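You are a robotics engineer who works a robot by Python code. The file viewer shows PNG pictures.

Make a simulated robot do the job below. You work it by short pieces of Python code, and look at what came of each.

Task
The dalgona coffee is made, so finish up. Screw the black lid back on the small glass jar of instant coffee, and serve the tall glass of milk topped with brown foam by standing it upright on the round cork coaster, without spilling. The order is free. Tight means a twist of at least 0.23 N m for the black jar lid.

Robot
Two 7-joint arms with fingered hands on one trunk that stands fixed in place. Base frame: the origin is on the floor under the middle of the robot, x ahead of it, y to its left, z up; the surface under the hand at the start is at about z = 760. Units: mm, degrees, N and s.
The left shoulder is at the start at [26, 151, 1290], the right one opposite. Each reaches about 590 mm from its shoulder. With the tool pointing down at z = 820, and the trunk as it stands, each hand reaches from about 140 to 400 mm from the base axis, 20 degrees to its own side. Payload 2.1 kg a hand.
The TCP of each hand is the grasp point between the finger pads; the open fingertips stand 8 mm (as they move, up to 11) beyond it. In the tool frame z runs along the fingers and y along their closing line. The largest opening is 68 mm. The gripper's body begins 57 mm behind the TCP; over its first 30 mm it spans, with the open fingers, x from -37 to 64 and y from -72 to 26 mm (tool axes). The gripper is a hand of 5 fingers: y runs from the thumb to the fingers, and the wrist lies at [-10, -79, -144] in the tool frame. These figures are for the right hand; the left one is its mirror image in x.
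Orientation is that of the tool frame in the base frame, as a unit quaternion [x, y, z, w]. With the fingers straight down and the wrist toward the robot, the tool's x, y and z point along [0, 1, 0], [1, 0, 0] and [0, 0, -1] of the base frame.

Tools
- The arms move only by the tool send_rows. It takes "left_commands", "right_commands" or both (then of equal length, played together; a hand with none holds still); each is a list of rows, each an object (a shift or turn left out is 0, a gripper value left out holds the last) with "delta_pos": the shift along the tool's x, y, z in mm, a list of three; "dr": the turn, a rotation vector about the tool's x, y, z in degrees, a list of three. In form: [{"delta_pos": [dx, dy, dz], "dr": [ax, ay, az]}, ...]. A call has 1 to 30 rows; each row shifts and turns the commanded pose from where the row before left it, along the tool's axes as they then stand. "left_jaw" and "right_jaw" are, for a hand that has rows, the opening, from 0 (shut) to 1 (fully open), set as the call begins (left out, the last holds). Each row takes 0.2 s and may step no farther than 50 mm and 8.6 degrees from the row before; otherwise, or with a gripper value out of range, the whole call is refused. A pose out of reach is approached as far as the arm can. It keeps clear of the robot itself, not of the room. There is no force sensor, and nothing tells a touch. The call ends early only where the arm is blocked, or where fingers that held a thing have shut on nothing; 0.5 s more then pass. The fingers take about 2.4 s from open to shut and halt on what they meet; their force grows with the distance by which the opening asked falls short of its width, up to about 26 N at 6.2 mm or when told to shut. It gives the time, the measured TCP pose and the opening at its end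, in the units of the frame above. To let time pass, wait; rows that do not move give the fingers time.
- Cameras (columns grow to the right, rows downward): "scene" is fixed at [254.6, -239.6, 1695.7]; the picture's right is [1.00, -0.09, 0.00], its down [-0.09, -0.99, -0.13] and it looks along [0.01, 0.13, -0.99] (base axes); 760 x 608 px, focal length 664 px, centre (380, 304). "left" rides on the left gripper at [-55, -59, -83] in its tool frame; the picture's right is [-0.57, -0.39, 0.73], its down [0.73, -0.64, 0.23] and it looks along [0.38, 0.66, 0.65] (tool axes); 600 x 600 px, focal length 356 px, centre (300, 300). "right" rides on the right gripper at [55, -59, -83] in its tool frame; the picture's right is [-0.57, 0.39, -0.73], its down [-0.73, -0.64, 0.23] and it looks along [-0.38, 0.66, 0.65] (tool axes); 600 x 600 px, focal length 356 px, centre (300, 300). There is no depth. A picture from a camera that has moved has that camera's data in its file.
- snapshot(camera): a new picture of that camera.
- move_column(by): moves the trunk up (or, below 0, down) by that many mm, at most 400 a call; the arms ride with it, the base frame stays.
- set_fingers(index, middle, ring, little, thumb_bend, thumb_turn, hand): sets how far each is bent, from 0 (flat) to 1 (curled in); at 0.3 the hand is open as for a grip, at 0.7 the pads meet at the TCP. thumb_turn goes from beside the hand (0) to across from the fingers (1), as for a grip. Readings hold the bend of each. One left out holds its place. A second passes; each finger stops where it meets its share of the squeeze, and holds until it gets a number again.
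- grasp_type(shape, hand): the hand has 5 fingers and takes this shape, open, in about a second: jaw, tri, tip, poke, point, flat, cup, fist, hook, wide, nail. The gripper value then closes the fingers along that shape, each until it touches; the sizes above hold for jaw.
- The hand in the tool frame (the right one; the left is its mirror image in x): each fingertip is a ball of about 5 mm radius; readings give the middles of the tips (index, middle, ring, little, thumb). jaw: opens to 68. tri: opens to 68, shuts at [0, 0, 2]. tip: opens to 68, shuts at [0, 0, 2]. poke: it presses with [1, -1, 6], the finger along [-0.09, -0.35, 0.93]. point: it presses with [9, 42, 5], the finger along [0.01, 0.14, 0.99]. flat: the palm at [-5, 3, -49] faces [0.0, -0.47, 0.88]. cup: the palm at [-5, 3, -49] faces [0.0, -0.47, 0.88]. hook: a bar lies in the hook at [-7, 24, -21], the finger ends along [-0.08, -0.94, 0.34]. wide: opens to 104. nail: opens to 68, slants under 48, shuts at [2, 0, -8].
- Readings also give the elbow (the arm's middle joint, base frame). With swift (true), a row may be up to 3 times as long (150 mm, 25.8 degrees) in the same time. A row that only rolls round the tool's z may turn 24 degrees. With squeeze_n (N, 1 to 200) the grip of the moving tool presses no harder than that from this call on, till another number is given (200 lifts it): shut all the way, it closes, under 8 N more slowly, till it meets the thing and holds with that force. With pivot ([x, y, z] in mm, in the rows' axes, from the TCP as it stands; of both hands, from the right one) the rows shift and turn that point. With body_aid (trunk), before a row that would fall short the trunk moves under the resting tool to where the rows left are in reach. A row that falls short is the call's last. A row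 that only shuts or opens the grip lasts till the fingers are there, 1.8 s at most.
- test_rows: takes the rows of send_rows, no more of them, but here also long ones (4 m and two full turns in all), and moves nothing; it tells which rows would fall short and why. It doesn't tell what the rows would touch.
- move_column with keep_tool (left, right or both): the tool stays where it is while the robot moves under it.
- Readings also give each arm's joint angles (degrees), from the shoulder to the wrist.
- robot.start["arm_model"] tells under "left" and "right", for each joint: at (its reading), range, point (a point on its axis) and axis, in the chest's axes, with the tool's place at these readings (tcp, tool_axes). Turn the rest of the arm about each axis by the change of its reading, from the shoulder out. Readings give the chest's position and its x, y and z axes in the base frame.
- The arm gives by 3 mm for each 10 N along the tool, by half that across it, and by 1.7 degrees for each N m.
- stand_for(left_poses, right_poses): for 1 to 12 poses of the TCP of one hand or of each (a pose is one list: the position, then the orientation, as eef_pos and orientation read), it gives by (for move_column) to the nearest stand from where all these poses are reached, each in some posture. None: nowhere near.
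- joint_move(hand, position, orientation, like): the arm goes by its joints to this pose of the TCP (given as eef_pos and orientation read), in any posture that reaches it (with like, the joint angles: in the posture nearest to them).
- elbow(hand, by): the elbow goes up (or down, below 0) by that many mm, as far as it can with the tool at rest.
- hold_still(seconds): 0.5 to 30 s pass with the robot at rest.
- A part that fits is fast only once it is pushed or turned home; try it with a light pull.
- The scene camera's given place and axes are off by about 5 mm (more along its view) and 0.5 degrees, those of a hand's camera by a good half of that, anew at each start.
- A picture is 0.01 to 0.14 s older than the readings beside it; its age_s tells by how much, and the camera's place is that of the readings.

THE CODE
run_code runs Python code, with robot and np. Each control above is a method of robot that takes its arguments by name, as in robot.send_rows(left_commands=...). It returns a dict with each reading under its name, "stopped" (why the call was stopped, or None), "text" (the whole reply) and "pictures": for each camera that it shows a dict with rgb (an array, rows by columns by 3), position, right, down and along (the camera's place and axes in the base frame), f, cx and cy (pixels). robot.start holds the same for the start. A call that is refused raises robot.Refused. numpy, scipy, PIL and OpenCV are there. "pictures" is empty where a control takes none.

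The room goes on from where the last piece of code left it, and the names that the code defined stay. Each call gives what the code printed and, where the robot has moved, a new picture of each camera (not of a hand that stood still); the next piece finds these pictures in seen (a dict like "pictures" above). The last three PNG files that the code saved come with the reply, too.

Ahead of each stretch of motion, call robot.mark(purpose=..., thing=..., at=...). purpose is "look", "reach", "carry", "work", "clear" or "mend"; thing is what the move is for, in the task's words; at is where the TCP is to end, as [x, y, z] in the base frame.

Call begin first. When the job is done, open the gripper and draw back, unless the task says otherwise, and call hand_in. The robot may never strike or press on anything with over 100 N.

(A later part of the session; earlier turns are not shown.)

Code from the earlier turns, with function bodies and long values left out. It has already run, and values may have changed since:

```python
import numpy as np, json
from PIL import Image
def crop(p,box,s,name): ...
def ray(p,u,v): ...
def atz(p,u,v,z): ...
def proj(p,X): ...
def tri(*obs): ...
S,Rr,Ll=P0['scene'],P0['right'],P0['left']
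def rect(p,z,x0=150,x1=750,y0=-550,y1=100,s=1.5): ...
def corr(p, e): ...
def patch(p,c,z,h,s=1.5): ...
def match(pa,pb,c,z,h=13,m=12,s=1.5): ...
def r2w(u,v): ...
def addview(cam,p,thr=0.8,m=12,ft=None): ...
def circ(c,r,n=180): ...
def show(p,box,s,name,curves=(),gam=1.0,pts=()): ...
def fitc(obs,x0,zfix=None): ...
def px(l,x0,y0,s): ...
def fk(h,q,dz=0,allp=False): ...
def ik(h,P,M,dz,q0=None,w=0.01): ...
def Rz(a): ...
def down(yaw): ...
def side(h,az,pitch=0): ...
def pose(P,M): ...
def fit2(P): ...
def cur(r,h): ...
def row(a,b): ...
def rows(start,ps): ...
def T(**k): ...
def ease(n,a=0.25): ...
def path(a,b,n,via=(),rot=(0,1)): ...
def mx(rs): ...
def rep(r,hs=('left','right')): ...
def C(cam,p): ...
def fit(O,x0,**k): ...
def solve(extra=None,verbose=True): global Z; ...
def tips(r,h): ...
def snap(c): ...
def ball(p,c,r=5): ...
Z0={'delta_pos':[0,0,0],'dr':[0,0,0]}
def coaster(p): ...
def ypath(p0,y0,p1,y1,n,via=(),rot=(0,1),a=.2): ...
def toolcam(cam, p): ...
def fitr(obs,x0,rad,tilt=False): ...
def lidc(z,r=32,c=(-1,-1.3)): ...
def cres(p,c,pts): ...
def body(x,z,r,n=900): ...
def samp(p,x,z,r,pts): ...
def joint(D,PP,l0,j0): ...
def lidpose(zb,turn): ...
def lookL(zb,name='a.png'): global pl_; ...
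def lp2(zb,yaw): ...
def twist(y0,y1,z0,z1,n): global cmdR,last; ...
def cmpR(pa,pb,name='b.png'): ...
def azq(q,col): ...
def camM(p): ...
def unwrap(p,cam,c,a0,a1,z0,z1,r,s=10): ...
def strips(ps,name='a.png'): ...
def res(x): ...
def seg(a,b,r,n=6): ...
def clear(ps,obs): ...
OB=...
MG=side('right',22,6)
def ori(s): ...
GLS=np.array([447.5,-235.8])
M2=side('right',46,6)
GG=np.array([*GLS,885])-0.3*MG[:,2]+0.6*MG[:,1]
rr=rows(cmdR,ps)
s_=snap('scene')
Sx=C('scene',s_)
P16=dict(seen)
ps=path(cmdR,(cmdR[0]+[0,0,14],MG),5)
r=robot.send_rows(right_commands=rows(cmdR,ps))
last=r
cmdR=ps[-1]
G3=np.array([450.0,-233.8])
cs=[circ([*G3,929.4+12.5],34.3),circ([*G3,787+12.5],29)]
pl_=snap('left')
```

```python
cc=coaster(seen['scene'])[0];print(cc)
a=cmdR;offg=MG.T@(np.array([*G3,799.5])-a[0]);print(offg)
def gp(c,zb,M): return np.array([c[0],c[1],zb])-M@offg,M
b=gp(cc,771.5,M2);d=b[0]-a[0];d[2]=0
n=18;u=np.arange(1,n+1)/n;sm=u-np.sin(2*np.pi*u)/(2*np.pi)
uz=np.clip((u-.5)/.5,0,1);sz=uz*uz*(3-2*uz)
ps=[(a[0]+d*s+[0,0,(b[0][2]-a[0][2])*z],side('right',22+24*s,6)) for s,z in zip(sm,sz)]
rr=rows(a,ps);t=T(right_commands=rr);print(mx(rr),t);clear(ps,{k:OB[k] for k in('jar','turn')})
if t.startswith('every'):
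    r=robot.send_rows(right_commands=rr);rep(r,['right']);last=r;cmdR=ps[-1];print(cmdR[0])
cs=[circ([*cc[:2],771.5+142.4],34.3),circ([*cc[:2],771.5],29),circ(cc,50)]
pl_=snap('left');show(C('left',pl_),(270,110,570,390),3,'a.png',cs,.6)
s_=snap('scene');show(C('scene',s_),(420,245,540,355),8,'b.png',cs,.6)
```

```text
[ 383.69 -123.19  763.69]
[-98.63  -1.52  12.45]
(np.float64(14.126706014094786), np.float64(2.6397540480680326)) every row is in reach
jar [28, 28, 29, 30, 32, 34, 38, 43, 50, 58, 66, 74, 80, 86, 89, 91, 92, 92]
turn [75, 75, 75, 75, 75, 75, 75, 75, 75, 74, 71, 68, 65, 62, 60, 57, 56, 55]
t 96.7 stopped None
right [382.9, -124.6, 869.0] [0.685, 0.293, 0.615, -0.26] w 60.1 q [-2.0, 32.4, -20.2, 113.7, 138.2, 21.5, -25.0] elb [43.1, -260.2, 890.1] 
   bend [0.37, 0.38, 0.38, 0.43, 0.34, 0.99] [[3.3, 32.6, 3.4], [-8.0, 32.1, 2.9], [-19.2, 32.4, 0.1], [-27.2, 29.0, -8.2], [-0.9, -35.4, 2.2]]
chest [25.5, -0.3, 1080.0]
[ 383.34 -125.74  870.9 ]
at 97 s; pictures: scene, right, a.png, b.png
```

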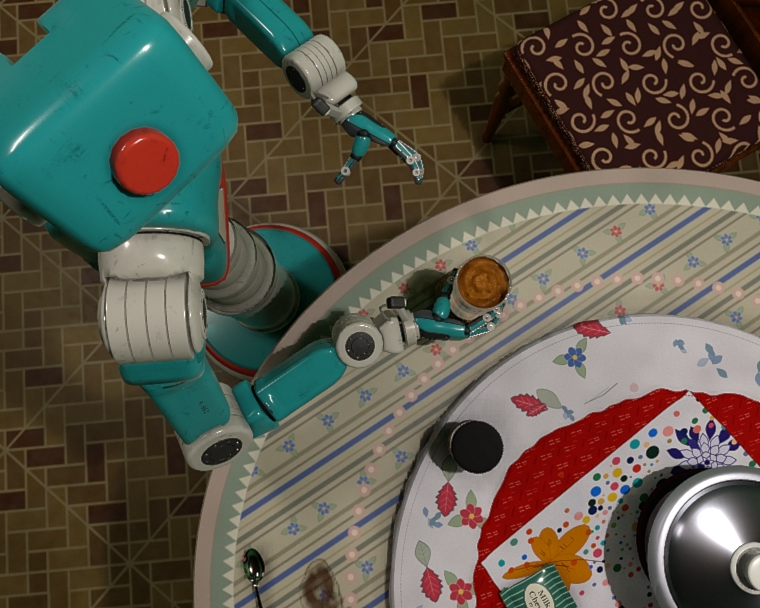

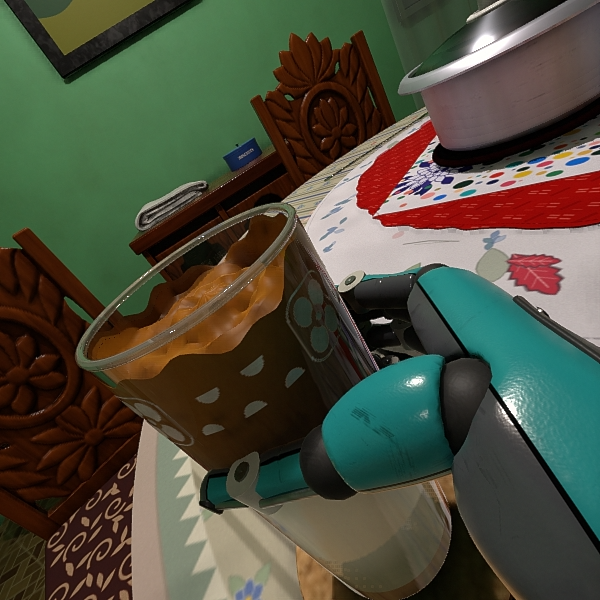

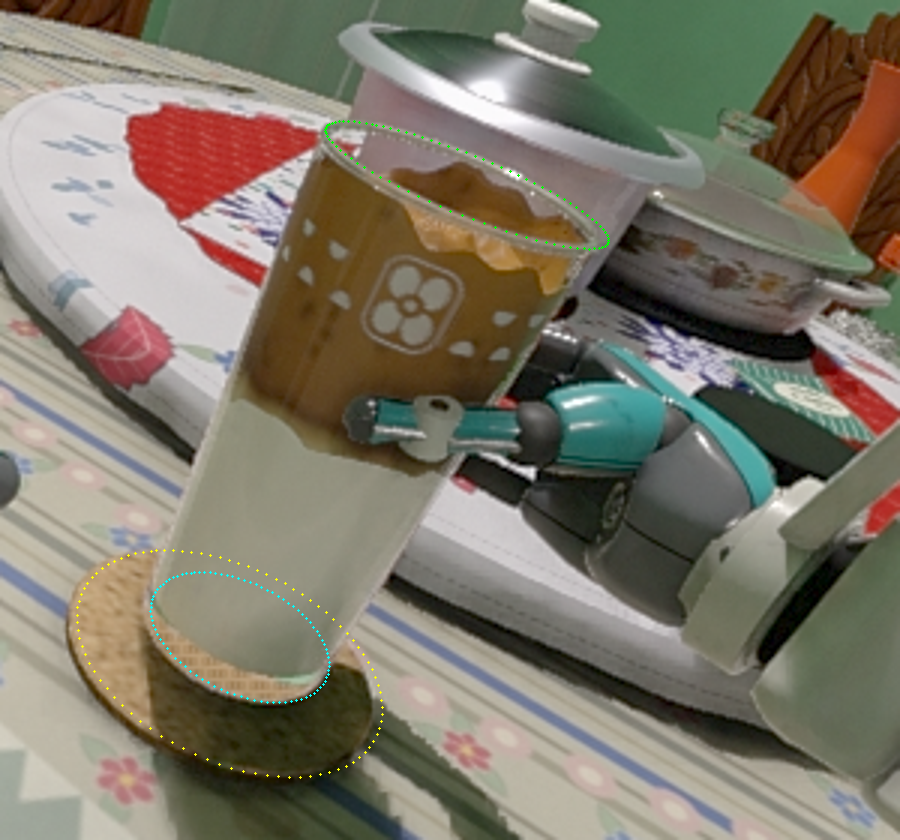

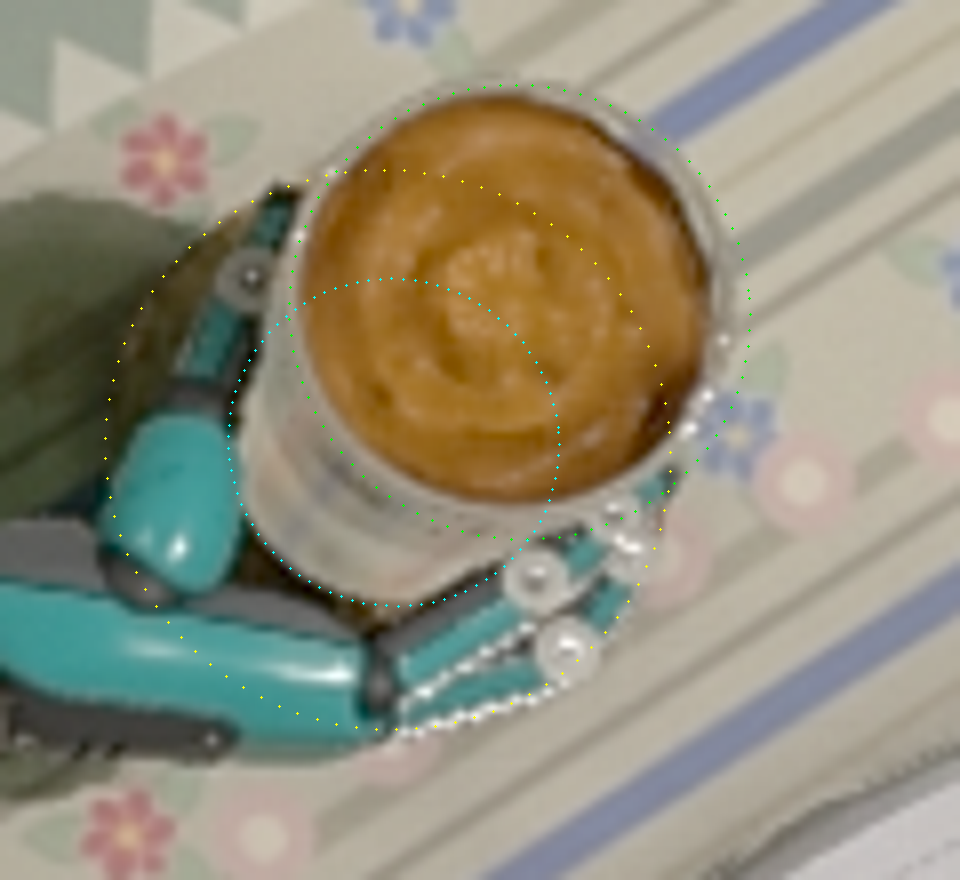

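```python
a=cmdR;ps=[(a[0]+[0.5*min(1,v/5),0,-v],a[1]) for v in(1.5,3.7,5.6,7,8,8.8,9.4)]
r=robot.send_rows(right_commands=rows(a,ps));rep(r,['right']);last=r;cmdR=ps[-1];print(cmdR[0])
cs=[circ([*cc[:2],763.8+142.4],34.3),circ([*cc[:2],763.8],29),circ(cc,50)]
pl_=snap('left');show(C('left',pl_),(270,110,570,390),3,'a.png',cs,.6)
```

```text
t 98.5 stopped None
right [383.8, -124.1, 862.0] [0.684, 0.293, 0.616, -0.259] w 60.1 q [-3.2, 28.6, -17.5, 111.1, 137.9, 17.4, -27.9] elb [35.3, -249.7, 882.3] 
   bend [0.37, 0.38, 0.38, 0.43, 0.34, 0.97] [[3.3, 32.6, 3.4], [-8.0, 32.1, 2.9], [-18.0, 32.2, 1.2], [-27.2, 29.0, -8.2], [1.2, -35.7, 1.9]]
chest [24.2, -0.9, 1081.3]
[ 383.84 -125.74  861.5 ]
at 99 s; pictures: scene, right, a.png
```

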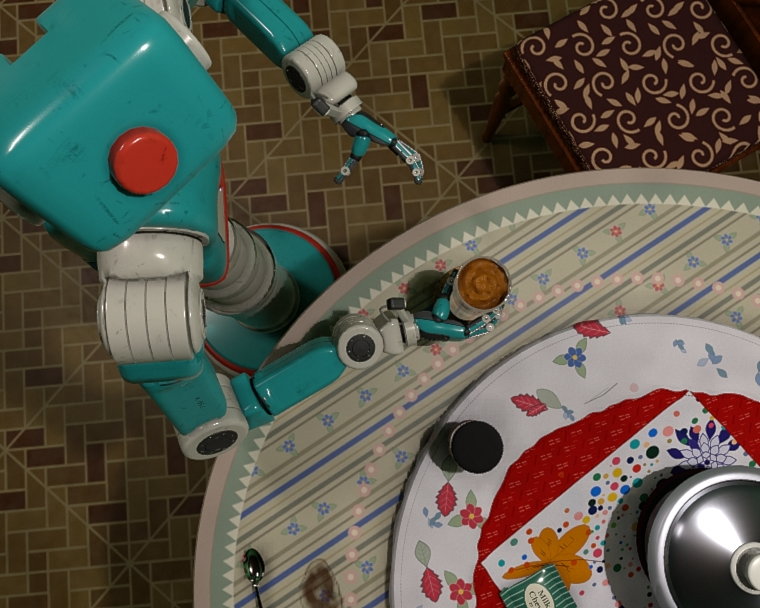

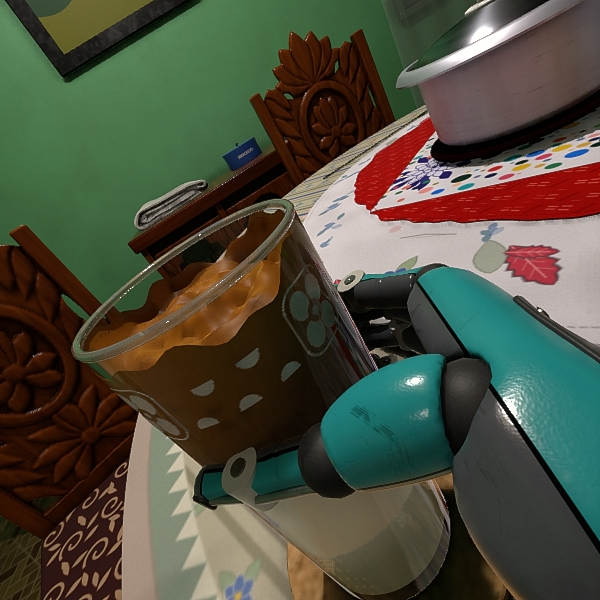

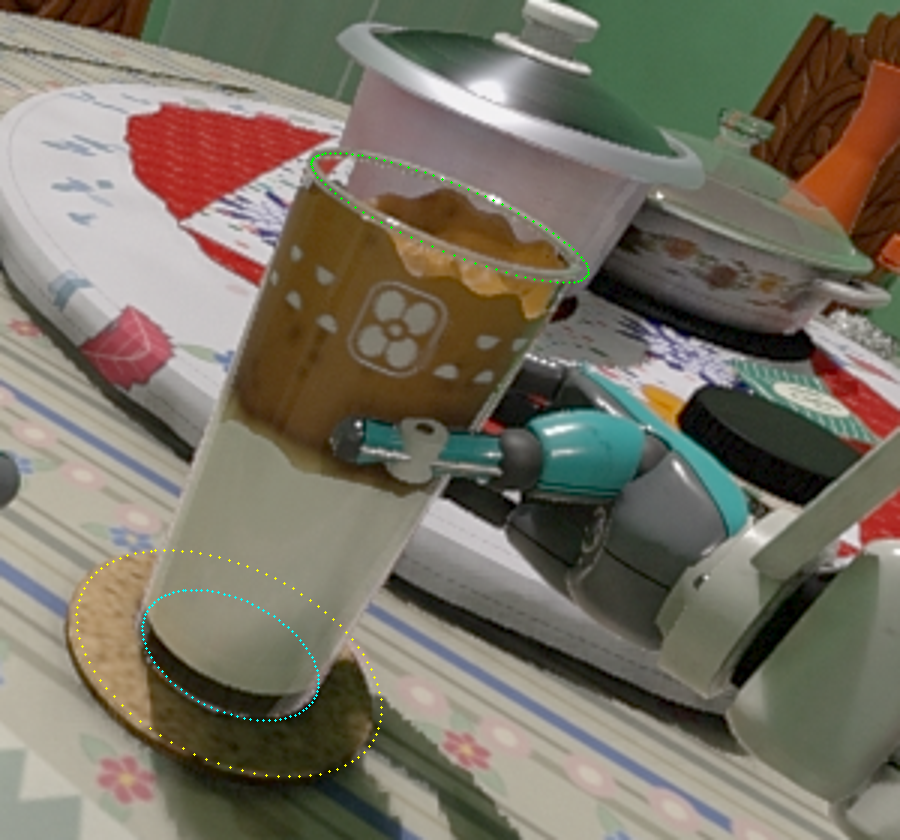

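```python
a=cmdR;END=a[0]-105*M2[:,2]+[0,0,35]
robot.mark(purpose='clear',thing='tall glass of milk topped with brown foam',at=[float(v) for v in END])
ps=path(a,(END,M2),10,via=[a[0]-45*M2[:,2]+[0,0,5]])
rr=rows(a,ps);t=T(right_commands=rr);print(t)
clear(ps,{'glass':(cc[:2]+[.5,.5],33,907),'jar':(np.array([362,-317.]),32,855)})
if t.startswith('every'):
    r=robot.send_rows(right_commands=[Z0]+rr,right_jaw=0.95);rep(r);last=r
pl_=snap('left');show(C('left',pl_),(270,110,590,390),3,'a.png',(),.7)
s_=snap('scene');show(C('scene',s_),(410,240,540,490),4,'b.png',(),.7)
Image.fromarray((np.abs(s_['rgb'].astype(int)-S['rgb'].astype(int)).clip(0,85)*3).astype(np.uint8)).save('c.png')
```

```text
every row is in reach
glass [6, 9, 17, 26, 36, 46, 57, 68, 75, 78]
jar [85, 77, 65, 55, 46, 40, 37, 36, 36, 37]
t 101.9 stopped None
left [270.5, 21.2, 879.0] [0.603, 0.555, -0.422, 0.388] w 93.3 q [4.9, 51.4, -35.2, 129.6, 54.3, -19.1, 61.9] elb [62.0, 310.3, 929.8] 
   bend [0.19, 0.2, 0.17, 0.08, 0.0, 1.0] [[-3.6, 49.6, -5.5], [6.6, 49.1, -3.8], [19.1, 51.6, -7.4], [30.1, 48.0, -20.9], [-0.2, -50.5, -6.5]]
right [310.7, -199.6, 907.0] [0.685, 0.292, 0.615, -0.26] w 100.4 q [-34.6, 41.9, 10.4, 130.7, 141.8, 10.9, -16.9] elb [-41.7, -299.6, 938.2] 
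   bend [0.15, 0.17, 0.13, 0.0, 0.0, 1.0] [[4.3, 54.7, -7.6], [-7.0, 54.2, -7.2], [-18.1, 55.0, -10.3], [-30.1, 50.1, -24.5], [0.5, -54.6, -8.5]]
chest [23.9, -0.1, 1081.2]
at 102 s; pictures: scene, right, a.png, b.png, c.png
```

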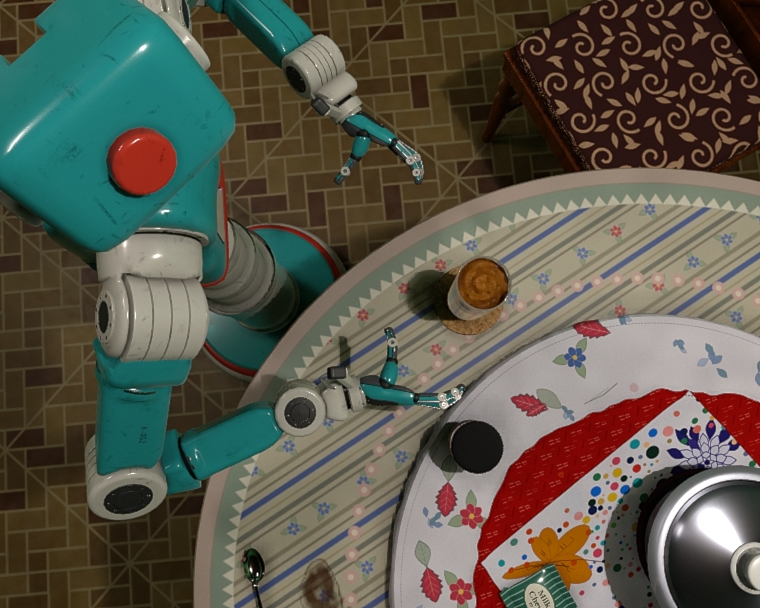

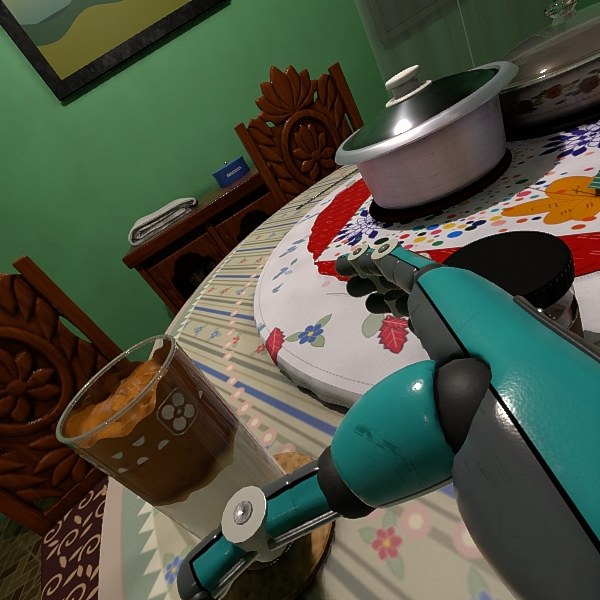

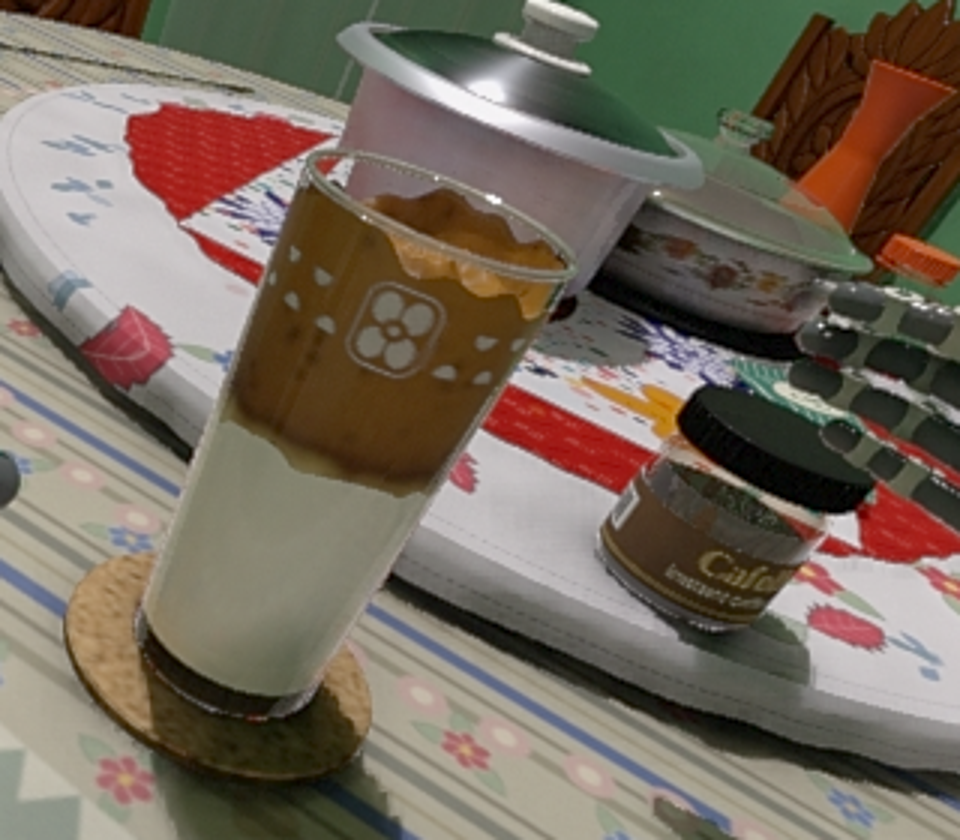

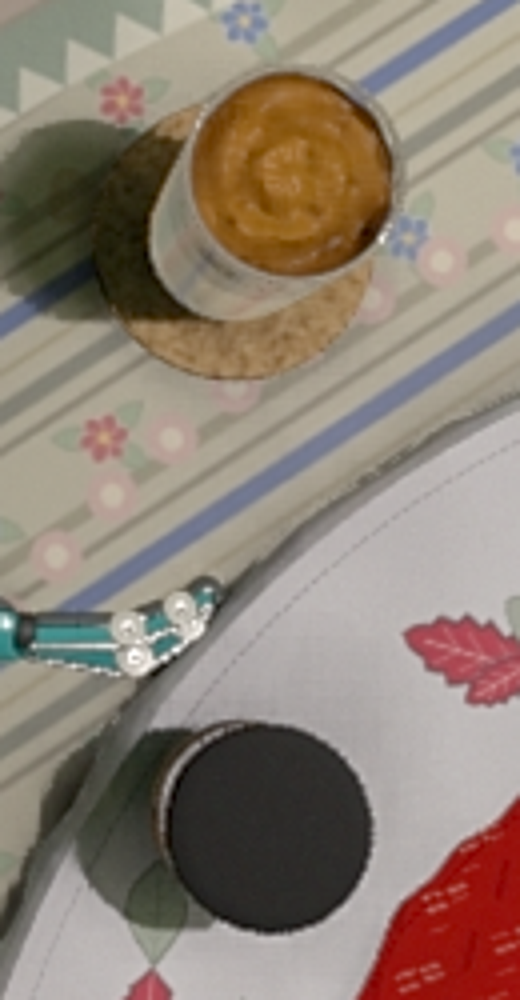

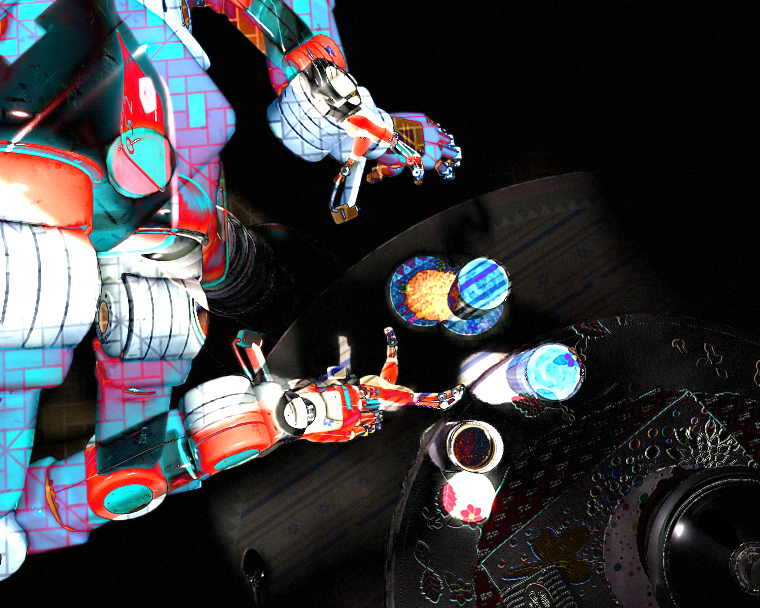

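Request:
hand_in()

```text
Handed in.
```

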